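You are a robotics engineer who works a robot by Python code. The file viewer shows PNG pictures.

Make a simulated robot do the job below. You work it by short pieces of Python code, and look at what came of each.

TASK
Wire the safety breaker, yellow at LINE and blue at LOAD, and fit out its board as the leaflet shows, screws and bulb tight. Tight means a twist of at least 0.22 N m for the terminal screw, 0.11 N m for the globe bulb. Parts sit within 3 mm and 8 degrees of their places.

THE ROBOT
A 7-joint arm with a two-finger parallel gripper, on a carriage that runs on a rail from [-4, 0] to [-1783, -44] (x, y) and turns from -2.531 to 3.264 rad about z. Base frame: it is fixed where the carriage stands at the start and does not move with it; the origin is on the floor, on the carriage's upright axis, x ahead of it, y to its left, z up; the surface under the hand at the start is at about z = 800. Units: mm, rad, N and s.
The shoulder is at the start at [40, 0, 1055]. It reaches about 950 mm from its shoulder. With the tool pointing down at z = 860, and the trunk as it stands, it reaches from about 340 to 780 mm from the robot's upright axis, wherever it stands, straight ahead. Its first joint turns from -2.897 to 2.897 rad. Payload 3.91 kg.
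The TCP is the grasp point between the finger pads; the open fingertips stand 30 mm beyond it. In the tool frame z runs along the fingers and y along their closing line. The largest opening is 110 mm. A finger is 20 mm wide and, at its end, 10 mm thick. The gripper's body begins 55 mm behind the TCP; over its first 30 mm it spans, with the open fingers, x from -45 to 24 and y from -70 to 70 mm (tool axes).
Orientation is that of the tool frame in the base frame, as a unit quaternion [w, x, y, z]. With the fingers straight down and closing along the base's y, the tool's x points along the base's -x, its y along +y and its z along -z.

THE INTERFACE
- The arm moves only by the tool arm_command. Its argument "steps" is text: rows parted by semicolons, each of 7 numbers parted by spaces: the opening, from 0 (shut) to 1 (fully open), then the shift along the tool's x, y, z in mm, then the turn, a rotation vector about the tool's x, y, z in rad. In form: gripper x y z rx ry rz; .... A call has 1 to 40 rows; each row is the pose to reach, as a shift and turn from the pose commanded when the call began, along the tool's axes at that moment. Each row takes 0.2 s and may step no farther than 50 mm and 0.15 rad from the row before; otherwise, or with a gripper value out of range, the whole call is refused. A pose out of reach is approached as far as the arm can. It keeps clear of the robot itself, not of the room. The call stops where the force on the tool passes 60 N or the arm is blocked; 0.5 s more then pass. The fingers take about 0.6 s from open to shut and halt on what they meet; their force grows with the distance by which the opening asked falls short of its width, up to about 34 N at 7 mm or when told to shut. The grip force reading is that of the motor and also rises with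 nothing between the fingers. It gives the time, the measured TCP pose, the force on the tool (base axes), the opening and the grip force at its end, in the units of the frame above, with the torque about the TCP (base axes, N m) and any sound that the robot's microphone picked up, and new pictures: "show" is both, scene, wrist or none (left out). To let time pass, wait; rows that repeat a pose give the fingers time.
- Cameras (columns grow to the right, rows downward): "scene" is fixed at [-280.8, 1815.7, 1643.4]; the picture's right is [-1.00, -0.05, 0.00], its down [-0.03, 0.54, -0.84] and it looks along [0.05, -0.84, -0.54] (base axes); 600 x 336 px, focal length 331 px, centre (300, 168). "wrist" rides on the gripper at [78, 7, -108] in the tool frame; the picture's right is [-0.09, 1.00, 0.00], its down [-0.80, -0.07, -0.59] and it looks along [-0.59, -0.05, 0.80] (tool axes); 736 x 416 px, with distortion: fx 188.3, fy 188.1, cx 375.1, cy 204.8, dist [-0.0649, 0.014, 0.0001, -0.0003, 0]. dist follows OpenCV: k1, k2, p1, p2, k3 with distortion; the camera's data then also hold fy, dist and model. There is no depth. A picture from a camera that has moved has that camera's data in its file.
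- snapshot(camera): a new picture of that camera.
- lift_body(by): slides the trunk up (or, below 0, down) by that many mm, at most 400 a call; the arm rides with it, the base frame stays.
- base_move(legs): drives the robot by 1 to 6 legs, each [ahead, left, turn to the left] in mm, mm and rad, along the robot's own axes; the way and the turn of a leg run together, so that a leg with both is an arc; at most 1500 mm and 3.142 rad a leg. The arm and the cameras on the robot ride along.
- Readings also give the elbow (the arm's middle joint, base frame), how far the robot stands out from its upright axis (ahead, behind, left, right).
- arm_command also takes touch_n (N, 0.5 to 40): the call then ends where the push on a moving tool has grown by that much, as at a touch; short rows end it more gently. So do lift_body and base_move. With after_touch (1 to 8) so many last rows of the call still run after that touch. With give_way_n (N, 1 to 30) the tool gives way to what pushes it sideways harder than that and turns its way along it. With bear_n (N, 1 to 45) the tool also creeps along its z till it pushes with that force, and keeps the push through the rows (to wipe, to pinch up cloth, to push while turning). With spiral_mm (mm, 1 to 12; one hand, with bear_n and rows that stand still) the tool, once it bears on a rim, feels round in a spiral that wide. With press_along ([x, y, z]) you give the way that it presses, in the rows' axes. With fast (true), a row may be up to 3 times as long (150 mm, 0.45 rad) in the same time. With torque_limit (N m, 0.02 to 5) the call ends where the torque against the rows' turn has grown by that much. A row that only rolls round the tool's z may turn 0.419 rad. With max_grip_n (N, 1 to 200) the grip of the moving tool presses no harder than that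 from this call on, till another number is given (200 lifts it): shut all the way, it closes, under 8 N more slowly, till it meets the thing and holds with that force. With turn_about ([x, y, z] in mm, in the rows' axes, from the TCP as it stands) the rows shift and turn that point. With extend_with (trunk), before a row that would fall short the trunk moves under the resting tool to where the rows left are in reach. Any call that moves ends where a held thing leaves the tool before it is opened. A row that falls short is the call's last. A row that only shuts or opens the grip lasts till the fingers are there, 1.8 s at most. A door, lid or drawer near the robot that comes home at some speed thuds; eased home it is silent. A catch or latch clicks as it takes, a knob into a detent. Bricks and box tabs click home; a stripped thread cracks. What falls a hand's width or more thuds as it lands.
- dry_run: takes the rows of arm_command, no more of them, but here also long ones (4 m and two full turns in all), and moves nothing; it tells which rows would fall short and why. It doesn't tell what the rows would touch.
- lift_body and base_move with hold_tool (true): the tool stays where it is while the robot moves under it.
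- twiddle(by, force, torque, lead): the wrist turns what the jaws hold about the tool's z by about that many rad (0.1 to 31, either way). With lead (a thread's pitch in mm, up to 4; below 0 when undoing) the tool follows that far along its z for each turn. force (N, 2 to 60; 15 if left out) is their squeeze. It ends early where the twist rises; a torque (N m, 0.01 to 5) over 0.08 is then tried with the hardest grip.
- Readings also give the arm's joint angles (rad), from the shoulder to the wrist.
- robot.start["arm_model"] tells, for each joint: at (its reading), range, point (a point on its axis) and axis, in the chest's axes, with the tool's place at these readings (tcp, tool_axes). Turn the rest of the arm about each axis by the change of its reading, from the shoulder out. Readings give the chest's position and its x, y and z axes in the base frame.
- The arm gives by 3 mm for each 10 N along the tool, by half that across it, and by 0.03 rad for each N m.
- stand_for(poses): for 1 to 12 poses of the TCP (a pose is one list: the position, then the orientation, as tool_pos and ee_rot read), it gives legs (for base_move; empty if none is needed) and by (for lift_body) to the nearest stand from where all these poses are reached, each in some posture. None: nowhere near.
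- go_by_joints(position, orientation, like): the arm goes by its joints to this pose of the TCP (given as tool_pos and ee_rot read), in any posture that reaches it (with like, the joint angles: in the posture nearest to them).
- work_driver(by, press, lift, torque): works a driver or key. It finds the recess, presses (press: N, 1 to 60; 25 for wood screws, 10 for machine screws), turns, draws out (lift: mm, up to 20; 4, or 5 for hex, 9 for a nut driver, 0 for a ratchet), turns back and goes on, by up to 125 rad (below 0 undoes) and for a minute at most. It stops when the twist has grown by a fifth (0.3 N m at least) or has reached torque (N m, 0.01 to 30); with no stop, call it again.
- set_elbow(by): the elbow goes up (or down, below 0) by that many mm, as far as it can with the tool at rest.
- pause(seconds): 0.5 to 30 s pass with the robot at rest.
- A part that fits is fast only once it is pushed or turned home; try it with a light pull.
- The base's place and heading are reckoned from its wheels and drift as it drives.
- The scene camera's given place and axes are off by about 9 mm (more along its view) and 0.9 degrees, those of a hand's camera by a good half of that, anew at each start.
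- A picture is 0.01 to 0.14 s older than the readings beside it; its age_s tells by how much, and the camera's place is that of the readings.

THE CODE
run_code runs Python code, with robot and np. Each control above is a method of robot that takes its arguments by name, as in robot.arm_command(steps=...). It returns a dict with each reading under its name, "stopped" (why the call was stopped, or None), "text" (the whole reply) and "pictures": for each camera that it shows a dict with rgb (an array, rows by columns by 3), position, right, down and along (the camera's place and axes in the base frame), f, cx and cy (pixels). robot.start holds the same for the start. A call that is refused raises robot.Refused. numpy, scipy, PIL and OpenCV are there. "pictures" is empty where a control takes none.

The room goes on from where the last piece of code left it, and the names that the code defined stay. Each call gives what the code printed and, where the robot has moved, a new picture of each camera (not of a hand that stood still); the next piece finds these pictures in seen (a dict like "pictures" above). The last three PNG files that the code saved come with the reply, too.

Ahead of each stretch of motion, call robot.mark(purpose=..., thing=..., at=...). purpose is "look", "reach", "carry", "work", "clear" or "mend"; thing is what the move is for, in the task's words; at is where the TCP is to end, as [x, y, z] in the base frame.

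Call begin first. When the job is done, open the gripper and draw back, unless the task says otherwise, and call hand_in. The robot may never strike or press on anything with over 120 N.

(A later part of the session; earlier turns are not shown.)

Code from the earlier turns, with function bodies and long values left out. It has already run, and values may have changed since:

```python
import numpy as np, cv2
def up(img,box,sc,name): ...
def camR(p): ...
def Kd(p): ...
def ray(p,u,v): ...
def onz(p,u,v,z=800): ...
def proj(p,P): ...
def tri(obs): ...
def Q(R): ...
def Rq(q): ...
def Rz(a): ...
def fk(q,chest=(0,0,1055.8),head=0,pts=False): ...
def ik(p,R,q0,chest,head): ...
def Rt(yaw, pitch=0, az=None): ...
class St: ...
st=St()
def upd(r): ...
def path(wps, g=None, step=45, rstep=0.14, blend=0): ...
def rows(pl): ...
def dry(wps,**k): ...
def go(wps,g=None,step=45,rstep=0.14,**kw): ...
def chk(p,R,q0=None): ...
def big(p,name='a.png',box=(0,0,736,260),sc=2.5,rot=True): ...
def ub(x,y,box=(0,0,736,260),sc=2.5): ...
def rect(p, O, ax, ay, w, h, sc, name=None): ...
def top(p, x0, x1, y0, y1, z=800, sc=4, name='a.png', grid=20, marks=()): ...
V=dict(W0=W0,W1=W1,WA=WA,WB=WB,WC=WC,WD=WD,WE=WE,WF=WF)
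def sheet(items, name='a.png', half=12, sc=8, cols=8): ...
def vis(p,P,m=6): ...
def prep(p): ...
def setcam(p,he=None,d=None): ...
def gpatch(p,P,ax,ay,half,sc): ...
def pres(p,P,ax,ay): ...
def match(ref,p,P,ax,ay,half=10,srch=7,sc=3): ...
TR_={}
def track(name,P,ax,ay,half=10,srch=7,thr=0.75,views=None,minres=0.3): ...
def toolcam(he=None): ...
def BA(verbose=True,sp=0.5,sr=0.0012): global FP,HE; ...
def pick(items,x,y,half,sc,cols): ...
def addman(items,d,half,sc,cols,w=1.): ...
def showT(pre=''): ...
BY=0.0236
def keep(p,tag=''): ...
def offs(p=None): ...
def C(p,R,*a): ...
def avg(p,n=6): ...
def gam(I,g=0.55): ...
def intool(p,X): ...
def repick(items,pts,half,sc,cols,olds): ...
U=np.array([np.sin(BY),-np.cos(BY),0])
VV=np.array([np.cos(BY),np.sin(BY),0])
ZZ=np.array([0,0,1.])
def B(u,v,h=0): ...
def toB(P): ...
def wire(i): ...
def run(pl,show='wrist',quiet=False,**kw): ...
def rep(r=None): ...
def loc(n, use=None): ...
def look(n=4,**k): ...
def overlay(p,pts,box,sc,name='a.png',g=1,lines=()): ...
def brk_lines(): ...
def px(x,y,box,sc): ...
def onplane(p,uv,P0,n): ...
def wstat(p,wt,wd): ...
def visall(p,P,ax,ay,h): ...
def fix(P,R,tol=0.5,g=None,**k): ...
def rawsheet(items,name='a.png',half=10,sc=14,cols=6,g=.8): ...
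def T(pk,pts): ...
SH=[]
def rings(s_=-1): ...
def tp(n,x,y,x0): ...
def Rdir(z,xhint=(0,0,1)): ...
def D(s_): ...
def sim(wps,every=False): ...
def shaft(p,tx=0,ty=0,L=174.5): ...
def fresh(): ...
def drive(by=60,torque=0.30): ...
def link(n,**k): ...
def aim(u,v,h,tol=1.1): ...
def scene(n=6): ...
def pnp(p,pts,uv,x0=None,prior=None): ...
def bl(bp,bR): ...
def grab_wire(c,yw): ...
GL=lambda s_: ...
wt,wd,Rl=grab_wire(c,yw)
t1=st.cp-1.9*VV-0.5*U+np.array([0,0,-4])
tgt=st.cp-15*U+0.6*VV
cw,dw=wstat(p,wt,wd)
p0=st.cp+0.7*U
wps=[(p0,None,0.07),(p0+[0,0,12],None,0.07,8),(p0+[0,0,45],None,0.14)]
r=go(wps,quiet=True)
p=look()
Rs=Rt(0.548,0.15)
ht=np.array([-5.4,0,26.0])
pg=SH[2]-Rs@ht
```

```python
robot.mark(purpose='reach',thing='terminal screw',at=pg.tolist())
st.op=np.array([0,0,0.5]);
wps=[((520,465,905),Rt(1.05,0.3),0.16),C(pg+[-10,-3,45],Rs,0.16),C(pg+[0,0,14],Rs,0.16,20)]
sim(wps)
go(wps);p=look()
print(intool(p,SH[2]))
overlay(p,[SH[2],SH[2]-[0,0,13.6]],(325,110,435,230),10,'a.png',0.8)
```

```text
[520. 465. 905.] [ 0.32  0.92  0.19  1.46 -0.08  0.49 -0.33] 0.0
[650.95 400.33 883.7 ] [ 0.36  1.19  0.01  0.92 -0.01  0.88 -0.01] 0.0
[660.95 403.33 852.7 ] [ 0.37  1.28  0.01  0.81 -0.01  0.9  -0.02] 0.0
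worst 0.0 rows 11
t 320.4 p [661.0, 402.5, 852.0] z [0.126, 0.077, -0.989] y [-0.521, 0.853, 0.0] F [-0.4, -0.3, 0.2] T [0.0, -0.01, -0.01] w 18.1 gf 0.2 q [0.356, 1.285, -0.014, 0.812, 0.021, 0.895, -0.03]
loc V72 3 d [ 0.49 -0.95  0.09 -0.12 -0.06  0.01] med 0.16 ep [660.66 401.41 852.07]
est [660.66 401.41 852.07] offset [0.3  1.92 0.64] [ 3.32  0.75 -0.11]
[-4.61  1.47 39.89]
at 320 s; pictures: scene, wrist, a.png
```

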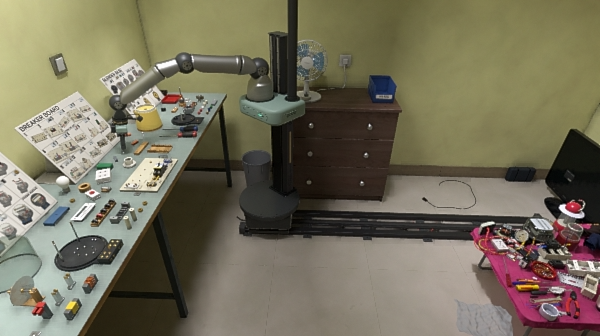

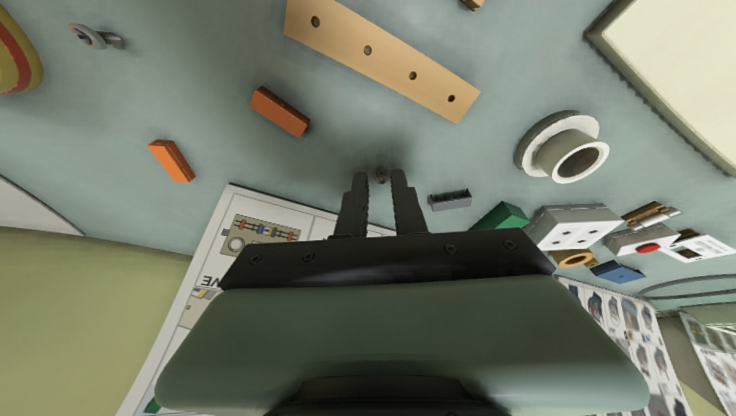

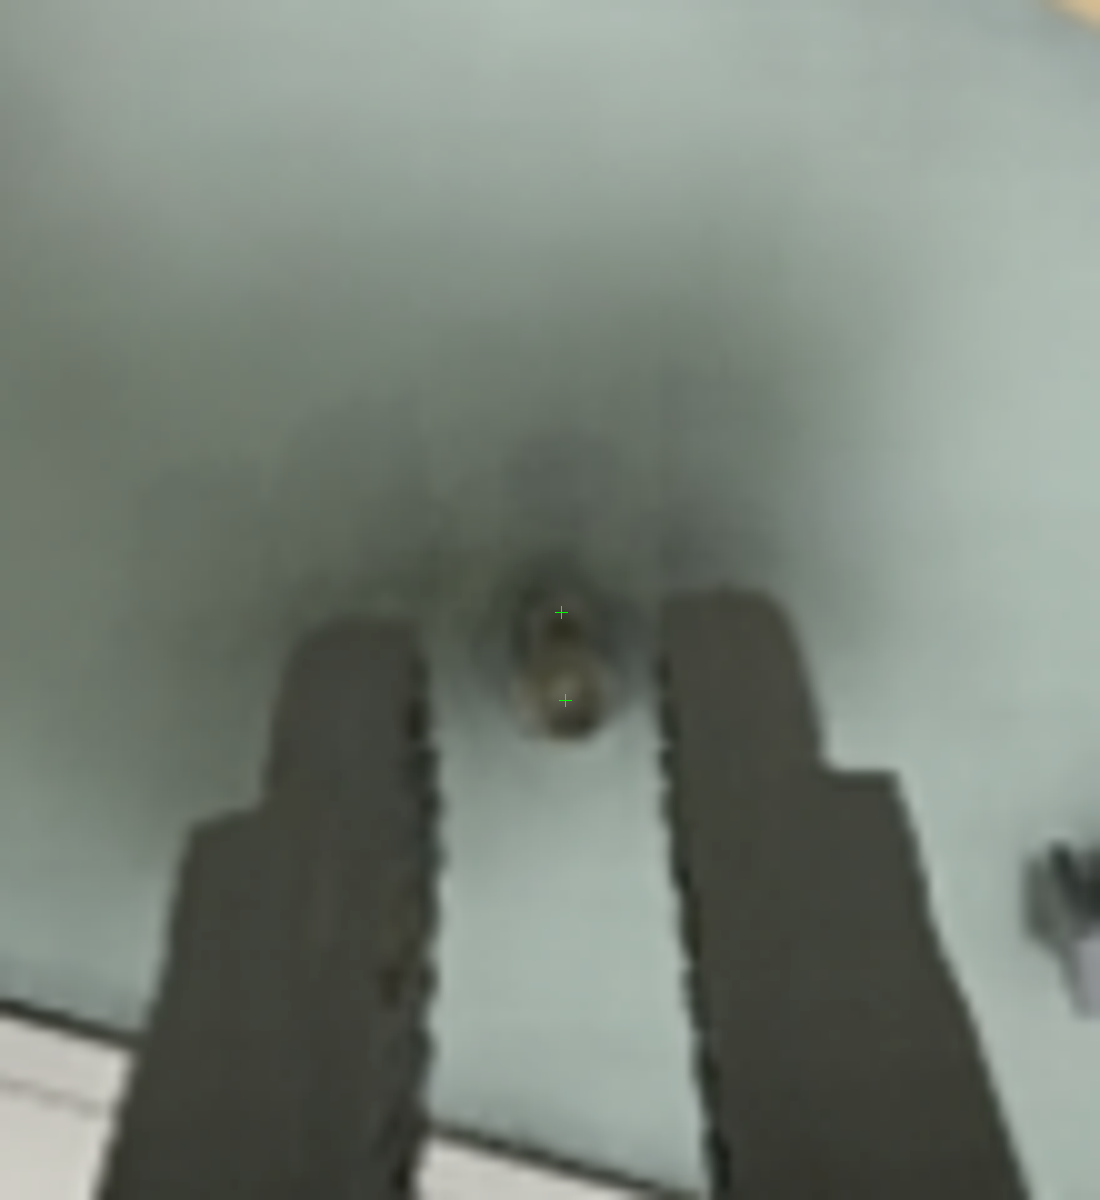

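```python
go([C(pg+[0,0,6],Rs,0.14,8),C(pg,Rs,0.14,6)]);p=look()
print(intool(p,SH[2]))
Tl=lambda p,*a:p['ep']+p['eR']@np.array(a,float)
overlay(p,[SH[2],SH[2]-[0,0,13.6]],(345,140,415,215),15,'a.png',0.7,lines=[[Tl(p,x,0,26) for x in(-10,10)]])
```

```text
t 321.4 p [660.2, 404.0, 838.1] z [0.126, 0.081, -0.989] y [-0.521, 0.853, 0.003] F [0.4, -0.1, -0.5] T [0.06, 0.01, 0.0] w 15.0 gf 0.0 q [0.356, 1.316, -0.01, 0.787, 0.023, 0.887, -0.031]
loc V73 3 d [ 1.03 -0.42  0.33 -0.02  0.02  0.01] med 0.11 ep [661.22 403.57 838.32]
est [661.22 403.57 838.32] offset [0.03 1.69 0.51] [-1.44 -0.01 -0.22]
[-4.99 -0.17 26.08]
at 321 s; pictures: scene, wrist, a.png
```

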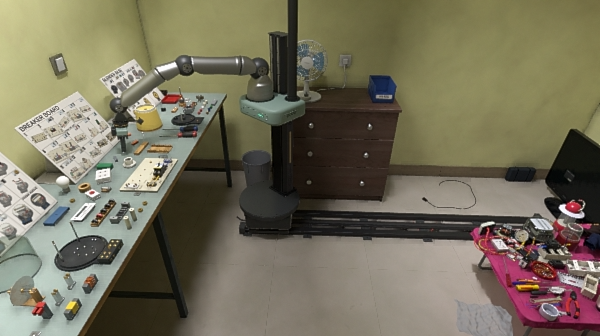

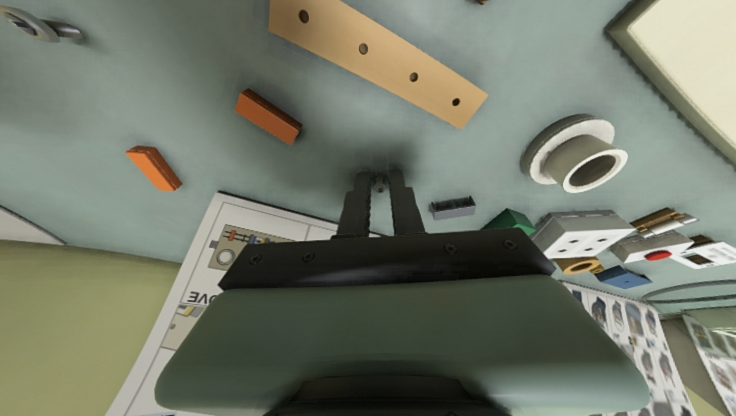

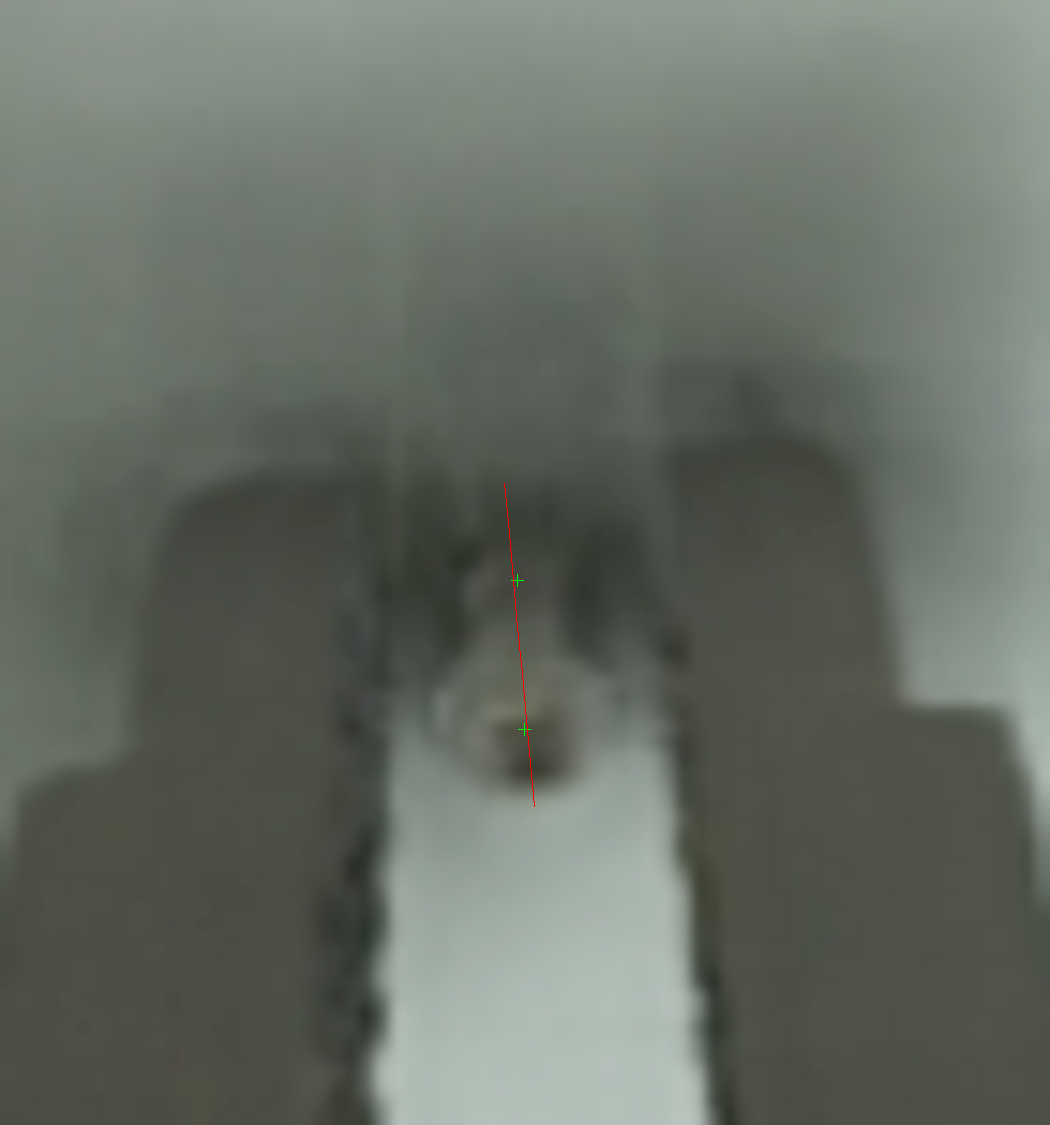

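```python
ht=intool(p,SH[2]);ht[1]=0;dn=p['eR'].T@np.array([0,0,-1.0]);dn[1]=0;tip_t=ht+13.6*dn
go([(st.cp,None,0.0)],max_grip_n=7)
pp=B(28.3,8.55,21.7+12);Rp=Rt(np.pi/2+BY,np.arctan2(dn[0],dn[2]));ps=pp-Rp@tip_t;print(ht,tip_t,ps)
robot.mark(purpose='carry',thing='terminal screw',at=(ps-[0,0,18]).tolist())
go([(st.cp+[0,0,18],None,0.0,10)]);p=look()
overlay(p,[Tl(p,*ht),Tl(p,*tip_t)],(345,140,415,215),15,'a.png',0.7)
```

```text
t 322.1 p [660.3, 404.1, 838.0] z [0.126, 0.081, -0.989] y [-0.521, 0.853, 0.003] F [0.0, 0.1, -0.5] T [-0.01, -0.02, 0.0] w 8.1 gf 23.7 q [0.356, 1.316, -0.01, 0.787, 0.023, 0.887, -0.031]
    {'mean force': [-0.03, 0.18, -0.29]} 
[-4.99  0.   26.08] [-2.93  0.   39.52] [406.27 562.54 883.97]
t 322.9 p [660.6, 405.6, 855.6] z [0.126, 0.081, -0.989] y [-0.521, 0.853, 0.003] F [0.0, 0.1, 0.4] T [0.0, -0.01, 0.0] w 8.0 gf 23.5 q [0.354, 1.281, -0.01, 0.805, 0.023, 0.902, -0.03]
loc V74 3 d [ 0.18 -0.15  0.24 -0.01  0.05 -0.21] med 0.15 ep [661.05 404.65 855.96]
est [661.05 404.65 855.96] offset [0.19 0.6  0.87] [-1.19 -0.26 -0.53]
at 323 s; pictures: scene, wrist, a.png
```

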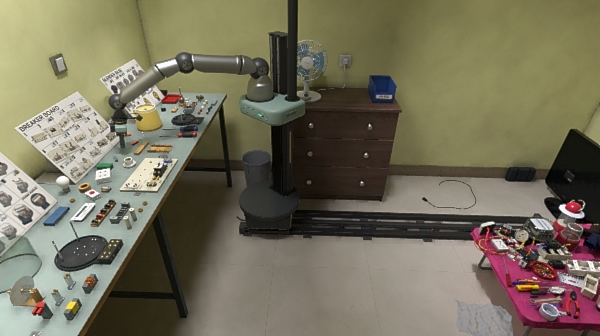

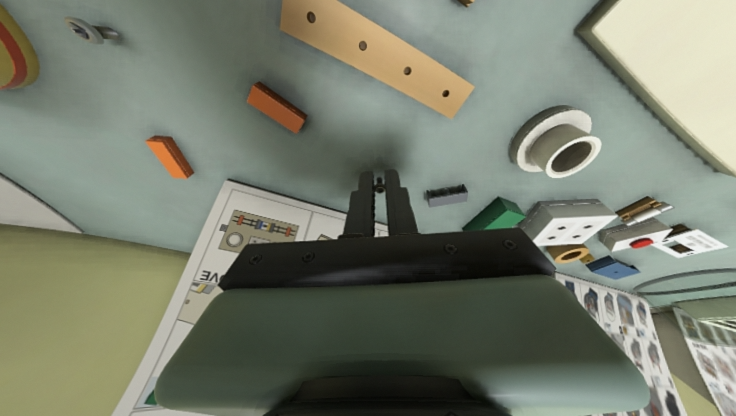

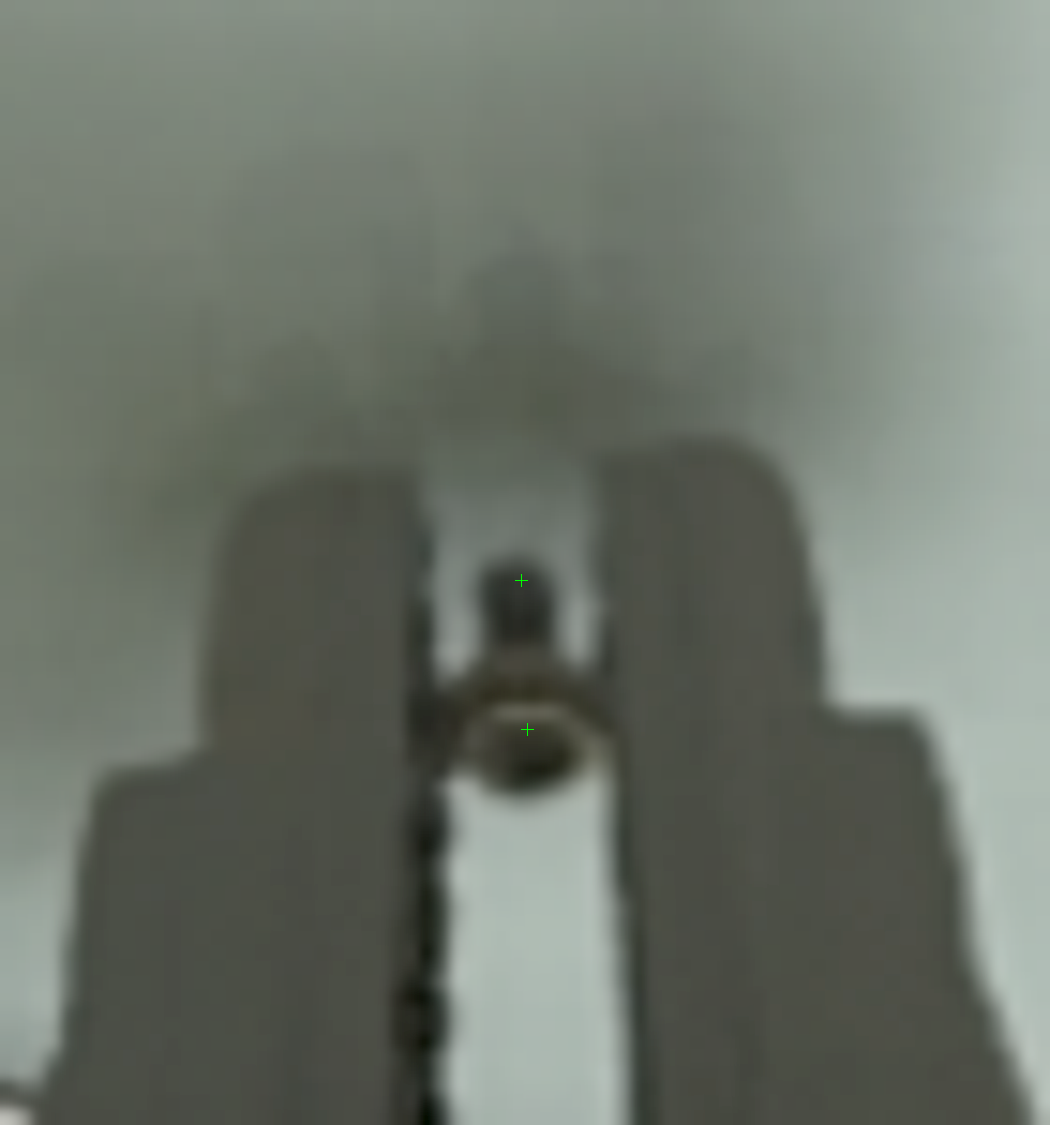

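```python
st.op=np.array([-1.0,0.0,0.8]);st.oR=np.eye(3)
wps=[((600,440,900),Rt(0.8,0.15),0),C(ps+[30,-25,25],Rp,0),C(ps,Rp,0,20)]
sim(wps);go(wps);p=look()
print('tip',toB(Tl(p,*tip_t)))
overlay(p,[Tl(p,*ht),Tl(p,*tip_t)],(335,130,425,225),12,'a.png',0.7,lines=rings(1))
```

```text
[600. 440. 900.] [ 0.3   1.1   0.05  1.07 -0.02  0.83 -0.18] 0.0
[435.27 537.54 909.77] [ 0.19  0.97  0.27  1.33 -0.18  0.75 -0.63] 0.0
[405.27 562.54 884.77] [ 0.12  1.02  0.26  1.33 -0.18  0.71 -0.57] 0.0
worst 0.0 rows 11
t 325.6 p [406.0, 566.0, 884.1] z [-0.002, 0.152, -0.988] y [-1.0, -0.02, -0.002] F [-0.4, 0.0, 0.3] T [0.02, 0.04, 0.0] w 8.0 gf 23.5 q [0.11, 1.021, 0.243, 1.311, -0.171, 0.709, -0.574]
loc V75 20 d [-0.42 -0.47 -0.22 -0.31  0.62  1.96] med 0.2 ep [405.86 564.43 883.9 ]
est [405.86 564.43 883.9 ] offset [-0.59 -1.89  0.87] [-1.17  0.55  1.45]
tip [26.35  8.22 33.64]
at 326 s; pictures: scene, wrist, a.png
```

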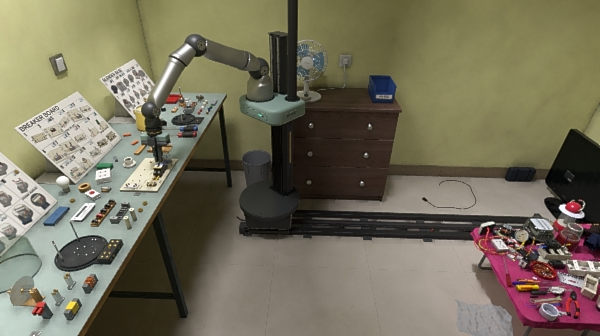

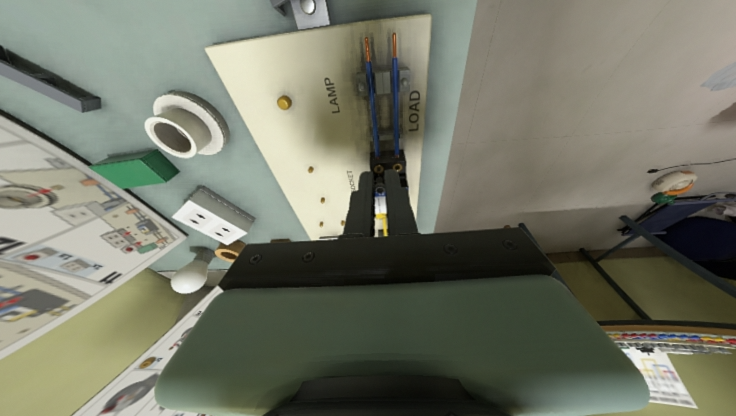

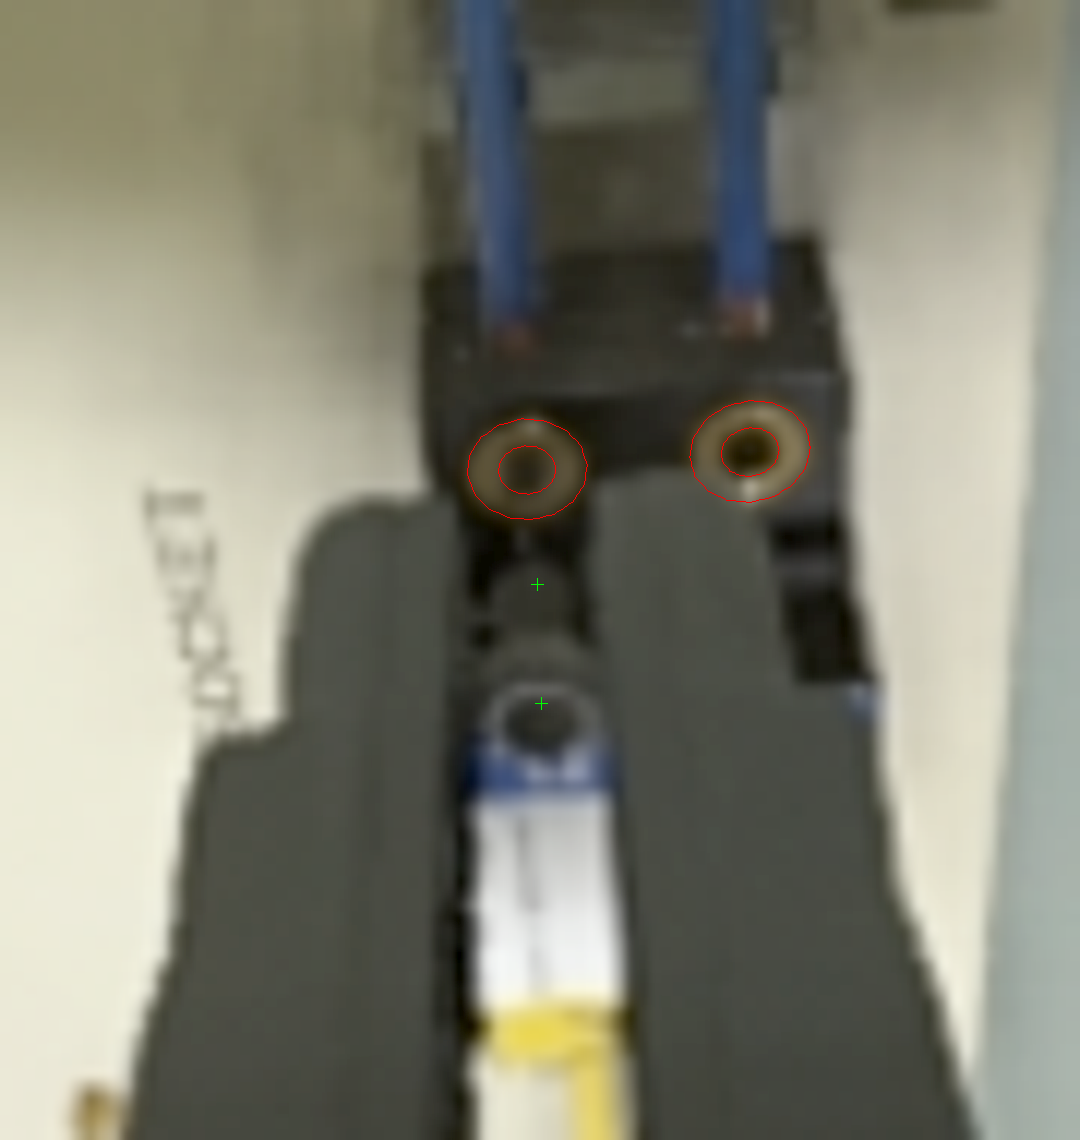

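```python
t1=st.cp+2.0*U+0.3*VV-3*ZZ
go([(t1,None,0,5),(t1-7*ZZ,None,0,5)],touch_n=3);p=look()
print('tip',toB(Tl(p,*tip_t)))
overlay(p,[Tl(p,*ht),Tl(p,*tip_t)],(345,140,415,215),15,'a.png',0.7,lines=rings(1))
```

```text
t 326.5 p [407.2, 561.0, 873.9] z [-0.0, 0.154, -0.988] y [-1.0, -0.02, -0.003] F [0.9, -0.3, 0.0] T [0.01, 0.02, 0.01] w 8.0 gf 23.2 q [0.115, 1.035, 0.241, 1.319, -0.173, 0.688, -0.578]
loc V76 17 d [-0.25 -0.51 -0.3  -0.28  0.73  1.24] med 0.16 ep [407.09 560.66 873.4 ]
est [407.09 560.66 873.4 ] offset [-1.47 -0.11  1.38] [-1.53  1.23  2.4 ]
tip [30.14  9.39 23.14]
at 327 s; pictures: scene, wrist, a.png
```

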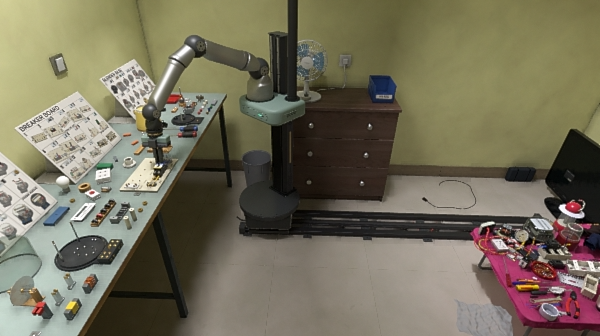

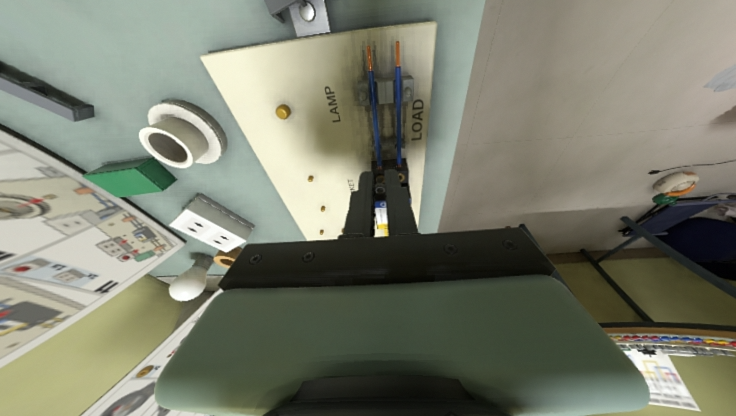

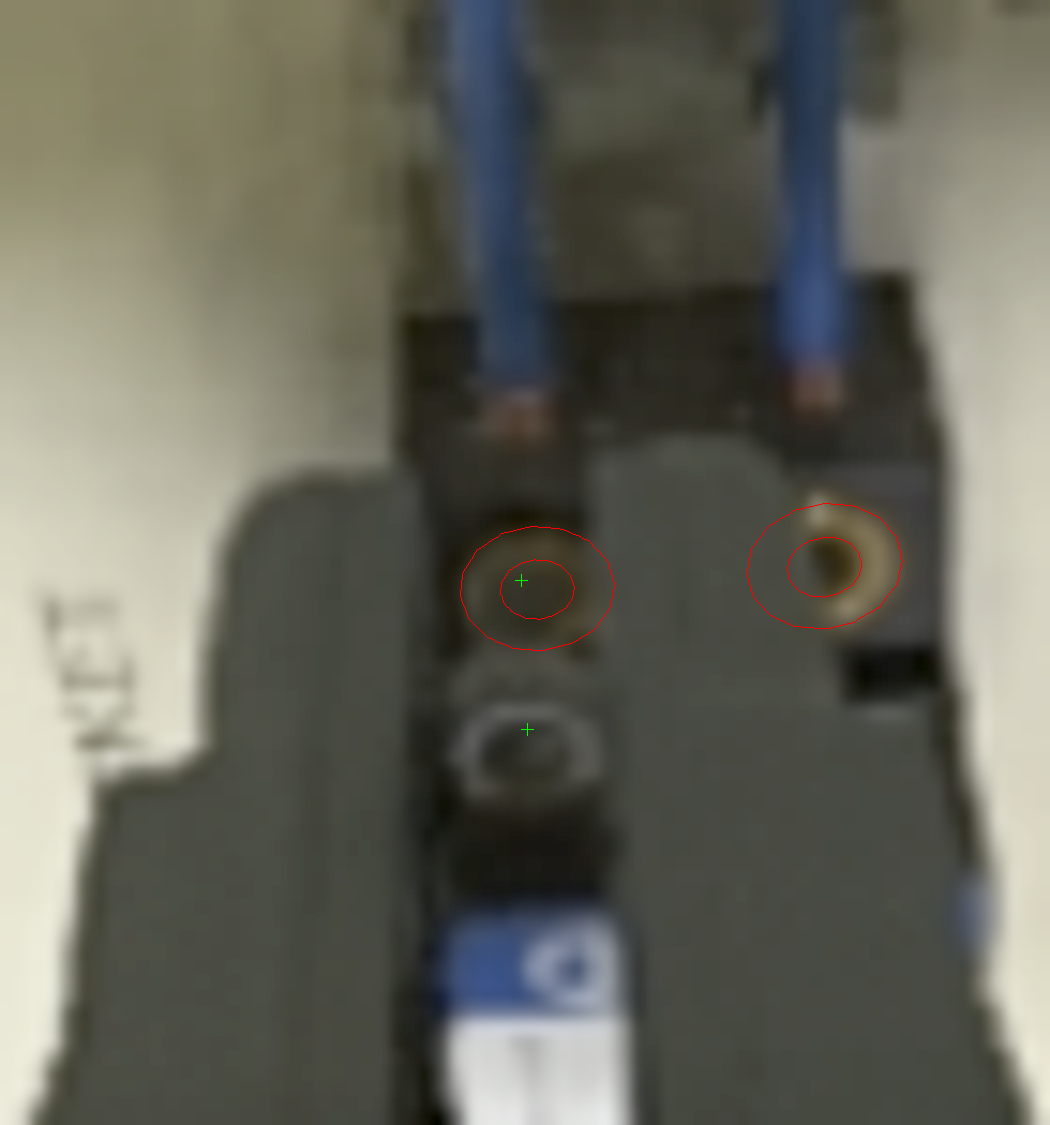

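```python
go([(st.cp-1.4*U-0.6*VV,None,0,5)],touch_n=3);p=look()
print('tip',toB(Tl(p,*tip_t)))
overlay(p,[Tl(p,*ht),Tl(p,*tip_t)],(345,140,415,215),15,'a.png',0.7,lines=rings(1))
```

```text
t 327.0 p [406.2, 562.5, 873.5] z [-0.0, 0.154, -0.988] y [-1.0, -0.02, -0.003] F [-0.1, 0.3, -0.1] T [0.03, 0.01, -0.01] w 8.0 gf 23.4 q [0.112, 1.033, 0.241, 1.319, -0.173, 0.689, -0.576]
loc V77 17 d [-0.26 -0.48 -0.05 -0.2   0.41  1.17] med 0.14 ep [405.73 561.74 873.7 ]
est [405.73 561.74 873.7 ] offset [-0.74  0.19  1.07] [-1.68  1.85  2.18]
tip [29.02  8.07 23.44]
at 327 s; pictures: scene, wrist, a.png
```

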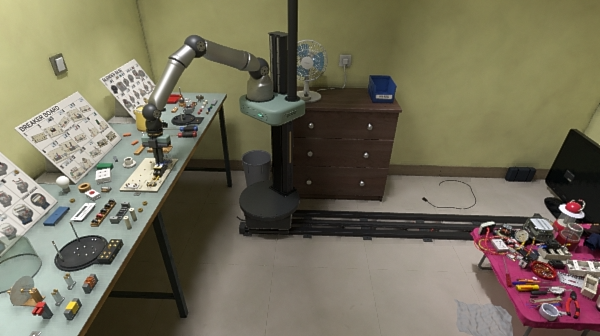

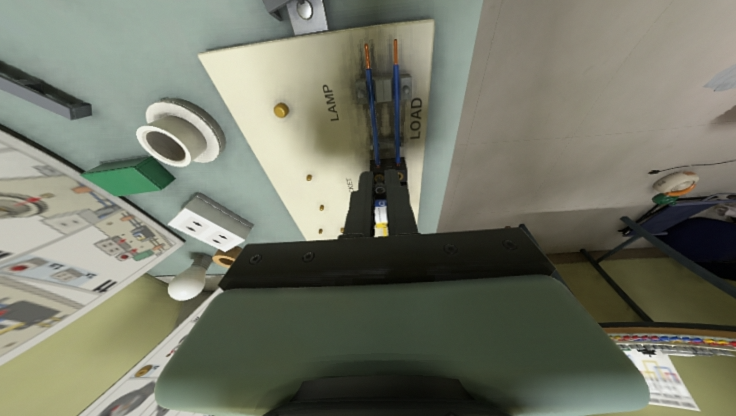

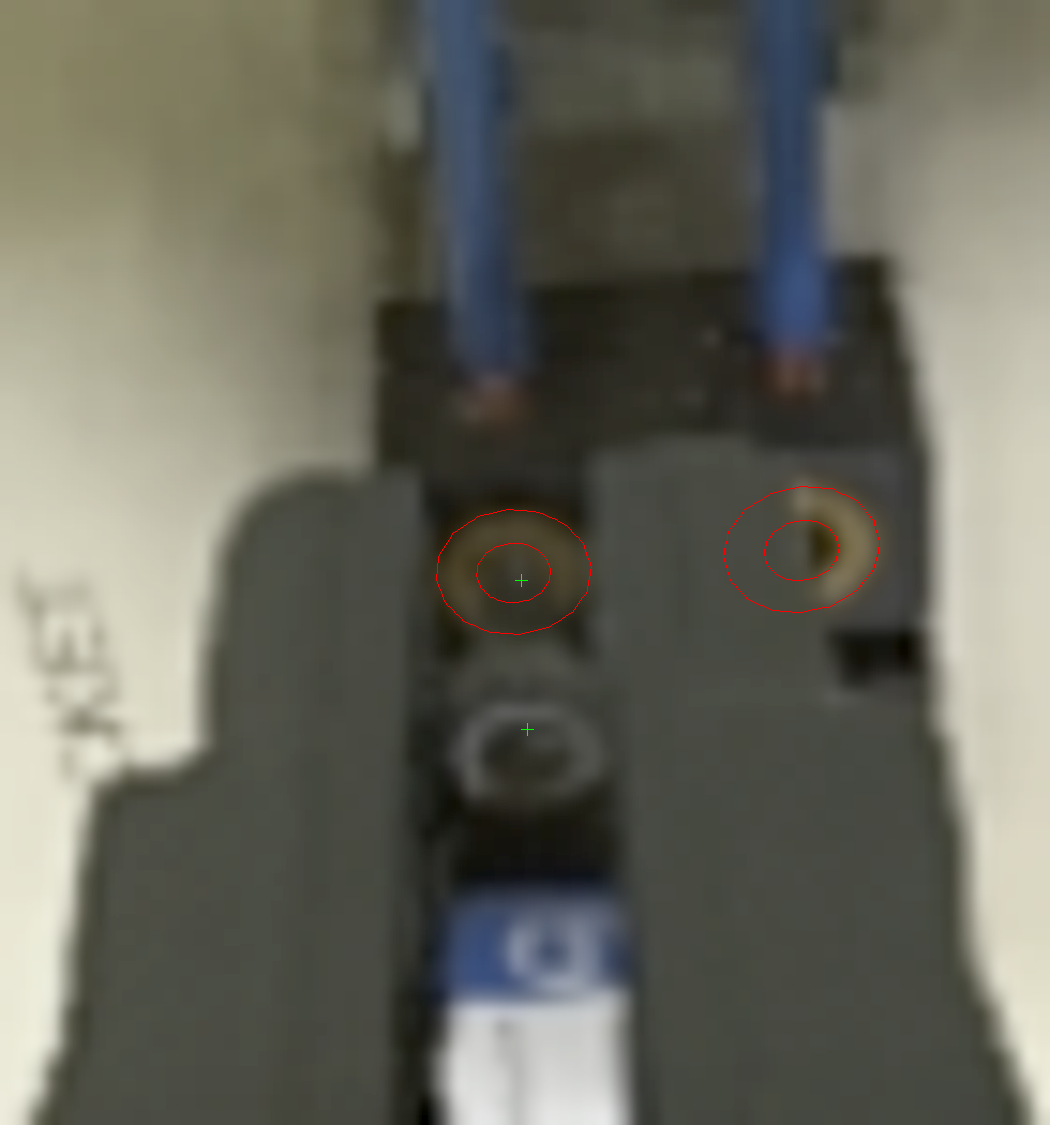

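```python
t1=st.cp-0.5*U+0.2*VV-1.2*ZZ
r=go([(t1,None,0,2),(t1-6.8*ZZ,None,0,1.5)],touch_n=2.5);p=look()
print('tip',toB(Tl(p,*tip_t)),r['stopped'])
overlay(p,[Tl(p,*ht),Tl(p,*tip_t)],(345,140,415,215),15,'a.png',0.7,lines=rings(1))
```

```text
t 328.5 p [406.2, 563.3, 867.8] z [-0.003, 0.151, -0.989] y [-1.0, -0.023, -0.0] F [-0.1, -0.8, 0.1] T [0.01, 0.0, 0.02] w 8.0 gf 24.1 q [0.11, 1.047, 0.239, 1.312, -0.175, 0.682, -0.574]
loc V78 15 d [ 0.09 -0.05 -0.2   0.54 -0.03 -0.44] med 0.16 ep [406.01 562.5  866.97]
est [406.01 562.5  866.97] offset [-0.83 -0.06 -0.2 ] [-0.81  1.68  1.99]
tip [28.3   8.37 16.71] None
at 329 s; pictures: scene, wrist, a.png
```

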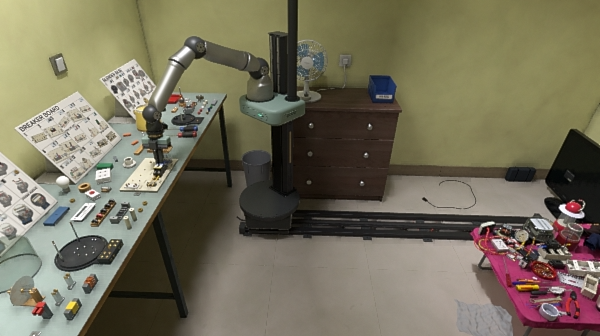

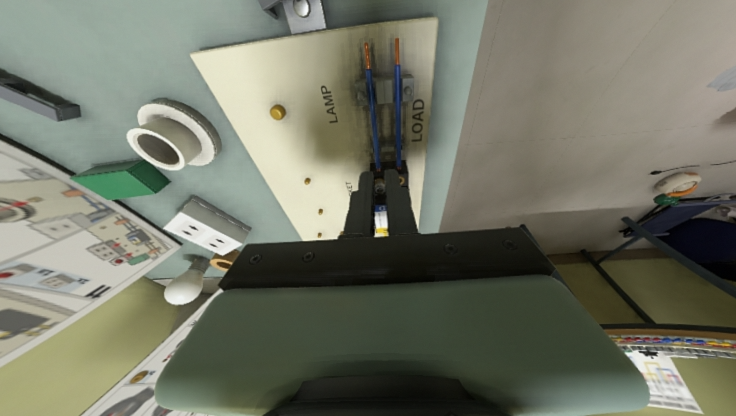

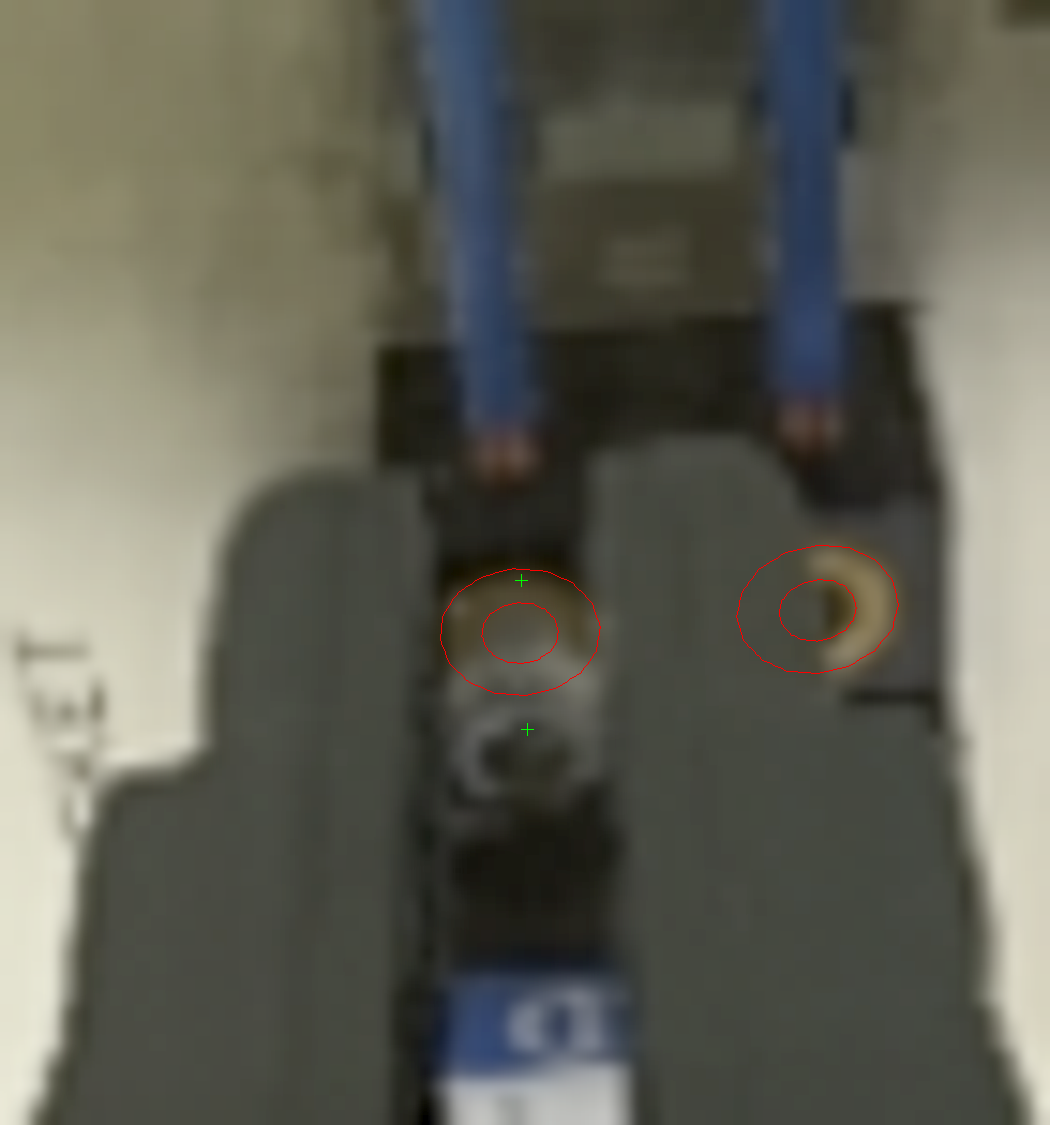

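```python
robot.mark(purpose='clear',thing='terminal screw',at=(st.cp+[0,-4,35]).tolist())
p0=st.cp.copy()
go([(p0,None,0.125),(p0+[0,0,8],None,0.125,8),(p0+[0,-6,35],None,0.16)],max_grip_n=200);p=look()
overlay(p,[B(28.3,8.55,28.9)],(335,110,425,205),10,'a.png',0.7,lines=rings(1))
q=V['V72'];circ=lambda c,r,z:[np.array([c[0]+r*np.cos(a),c[1]+r*np.sin(a),z]) for a in np.linspace(0,2*np.pi,37)]
overlay(q,[SH[3],SH[3]-[0,0,13.6]],(0,0,240,200),5,'b.png',0.8)
top(V['V55'],560,780,20,340,800,3.5,'c.png',marks=[SH[3]])
```

```text
t 330.0 p [407.3, 557.1, 900.9] z [-0.002, 0.152, -0.988] y [-1.0, -0.02, -0.002] F [-0.3, -0.1, 0.2] T [0.02, -0.01, 0.01] w 18.0 gf 0.1 q [0.126, 0.976, 0.25, 1.351, -0.166, 0.716, -0.579]
loc V79 26 d [-0.91 -0.52  0.68  0.5   0.04  1.06] med 0.18 ep [406.05 555.65 901.92]
est [406.05 555.65 901.92] offset [-0.88  0.79 -0.15] [-1.22  1.86  2.12]
at 330 s; pictures: scene, wrist, a.png, b.png, c.png
```

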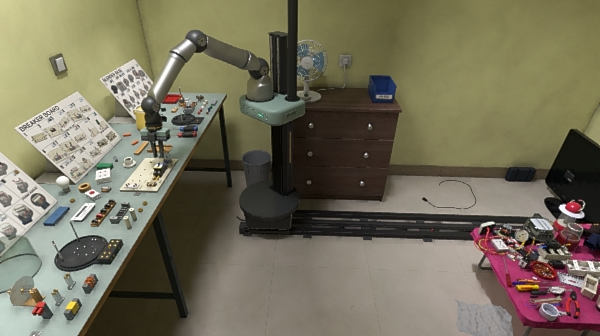

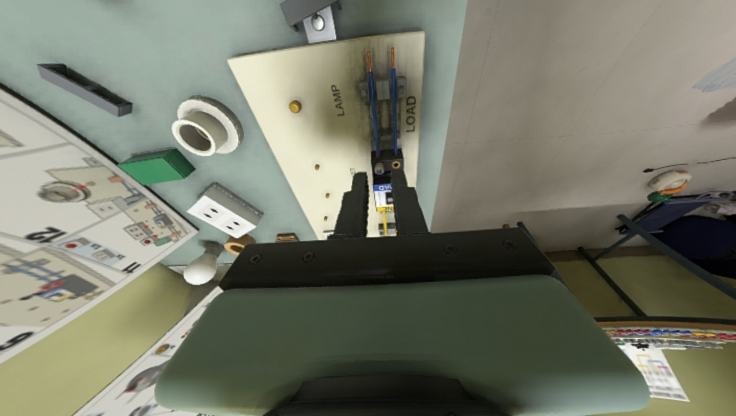

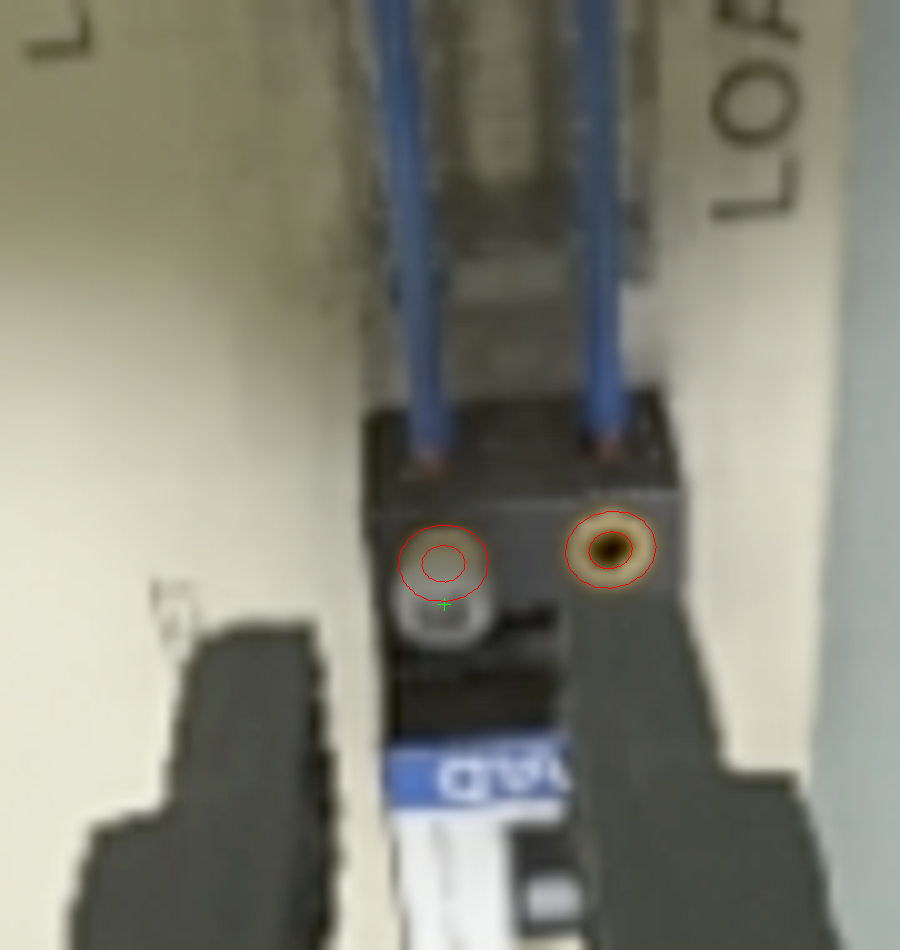

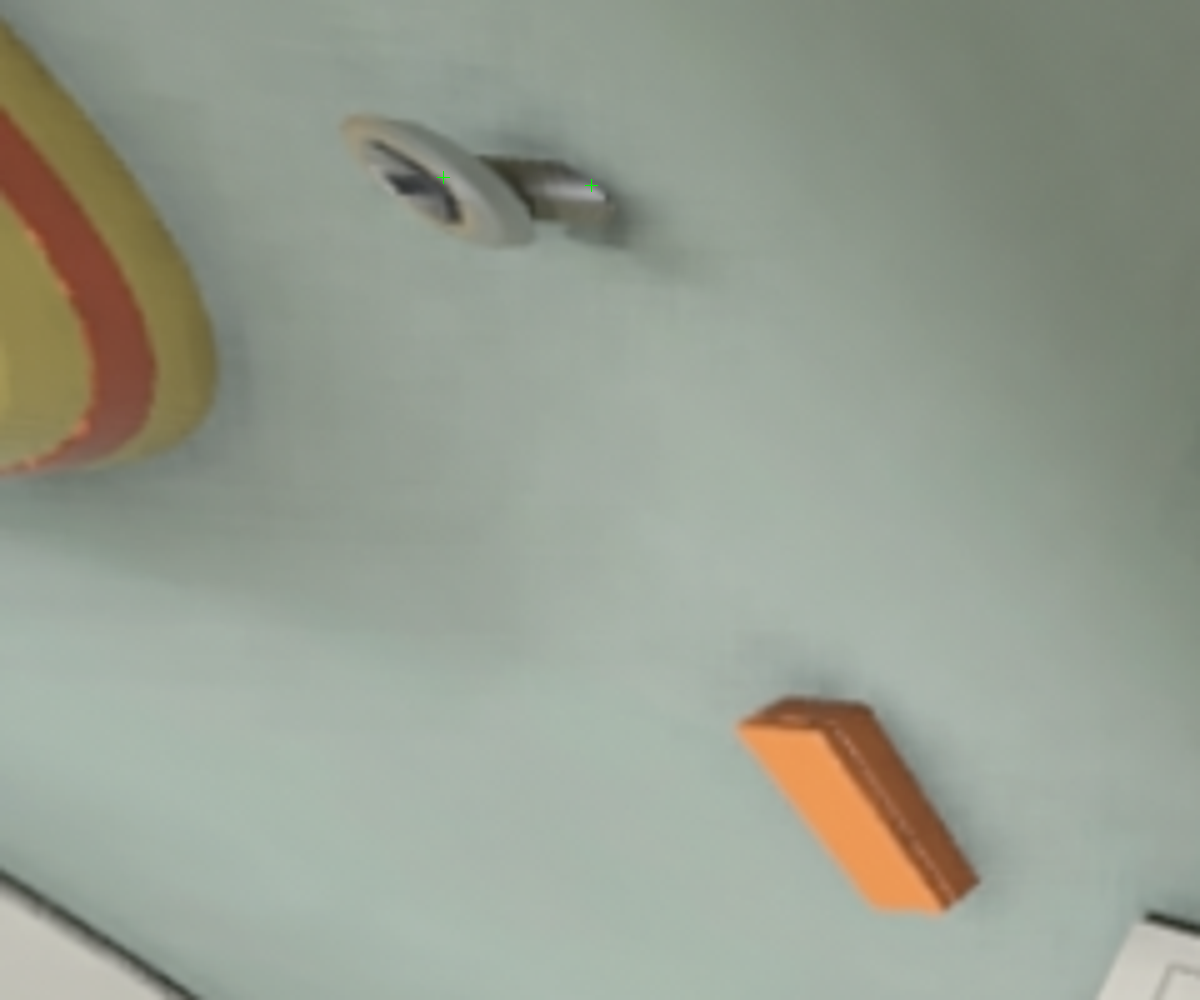

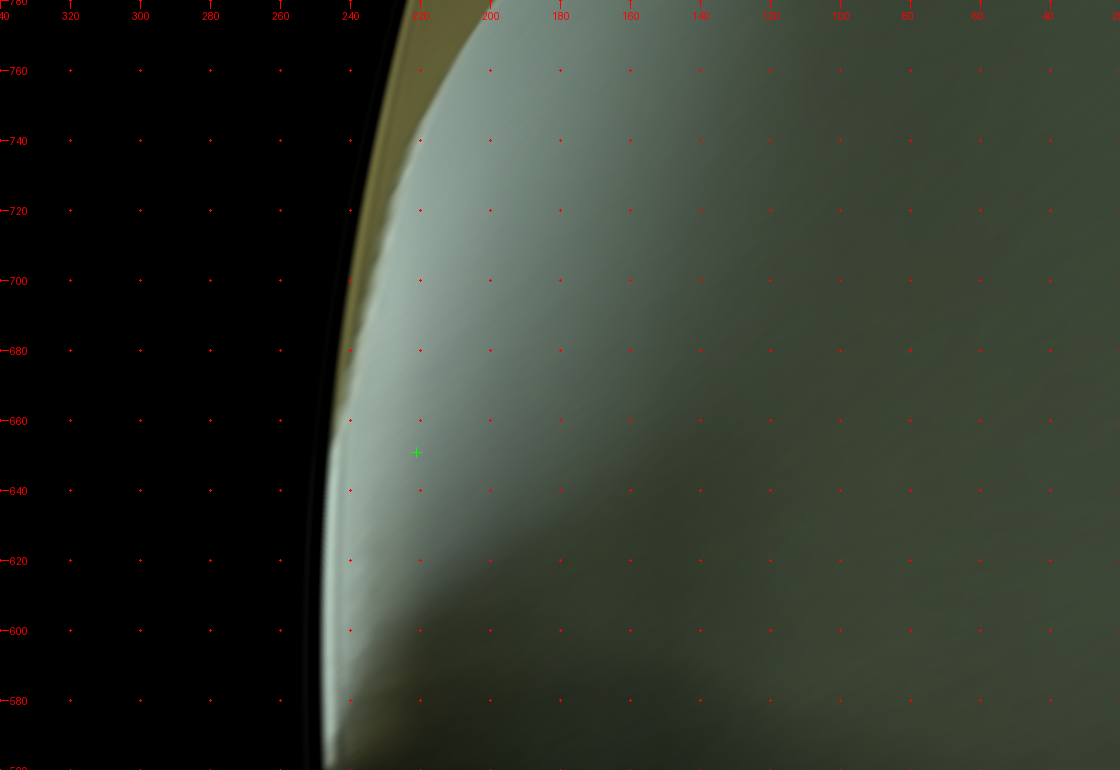

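```python
q=V['V72']
for uv in[(43,70),(38,85),(20,93),(30,40),(2,6)]: print(onz(q,*uv,800))
print(onz(q,414/5-.5,182/5-.5,813.3),onz(q,590/5-.5,195/5-.5,799.7))
good=[]
for k,v in V.items():
    try:
        d=np.array([660,115,860])-v['position'];z=d@v['along']
        uv=proj(v,np.array([660,115,860.]))
        if z>0.45*np.linalg.norm(d) and 30<uv[0]<700 and 20<uv[1]<225: good.append((k,uv.round(0),round(np.linalg.norm(d))))
    except Exception as e: pass
print(good)
```

```text
[694.14 173.96 800.  ]
[707.72 165.04 800.  ]
[720.12 152.32 800.  ]
[676.75 179.72 800.  ]
[664.08 180.61 800.  ]
[652.83 218.23 813.3 ] [651.98 220.48 799.7 ]
[('W1', array([110., 193.]), 707), ('WA', array([102., 200.]), 513), ('V32', array([451., 106.]), 394), ('V33', array([452.,  77.]), 391), ('V34', array([454.,  76.]), 393), ('V35', array([454.,  76.]), 392), ('V46', array([451.,  87.]), 398), ('V47', array([455.,  76.]), 392), ('V48', array([452., 106.]), 398)]
at 330 s; pictures: none, as the robot has not moved
```

```python
cc=(664,114)
overlay(V['V32'],[SH[3]],(370,30,540,170),6,'a.png',0.8,lines=[circ(cc,66,800),circ(cc,60,900),circ(cc,60,930)])
overlay(V['WA'],[SH[3]],(20,130,260,290),5,'b.png',0.8,lines=[circ(cc,66,800),circ(cc,60,900),circ(cc,60,930)])
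s=scene();overlay(s,[SH[3]],(110,80,200,160),10,'c.png',0.8,lines=[circ(cc,66,800),circ(cc,60,900),circ(cc,60,930)])
```

```text
at 330 s; pictures: a.png, b.png, c.png
```

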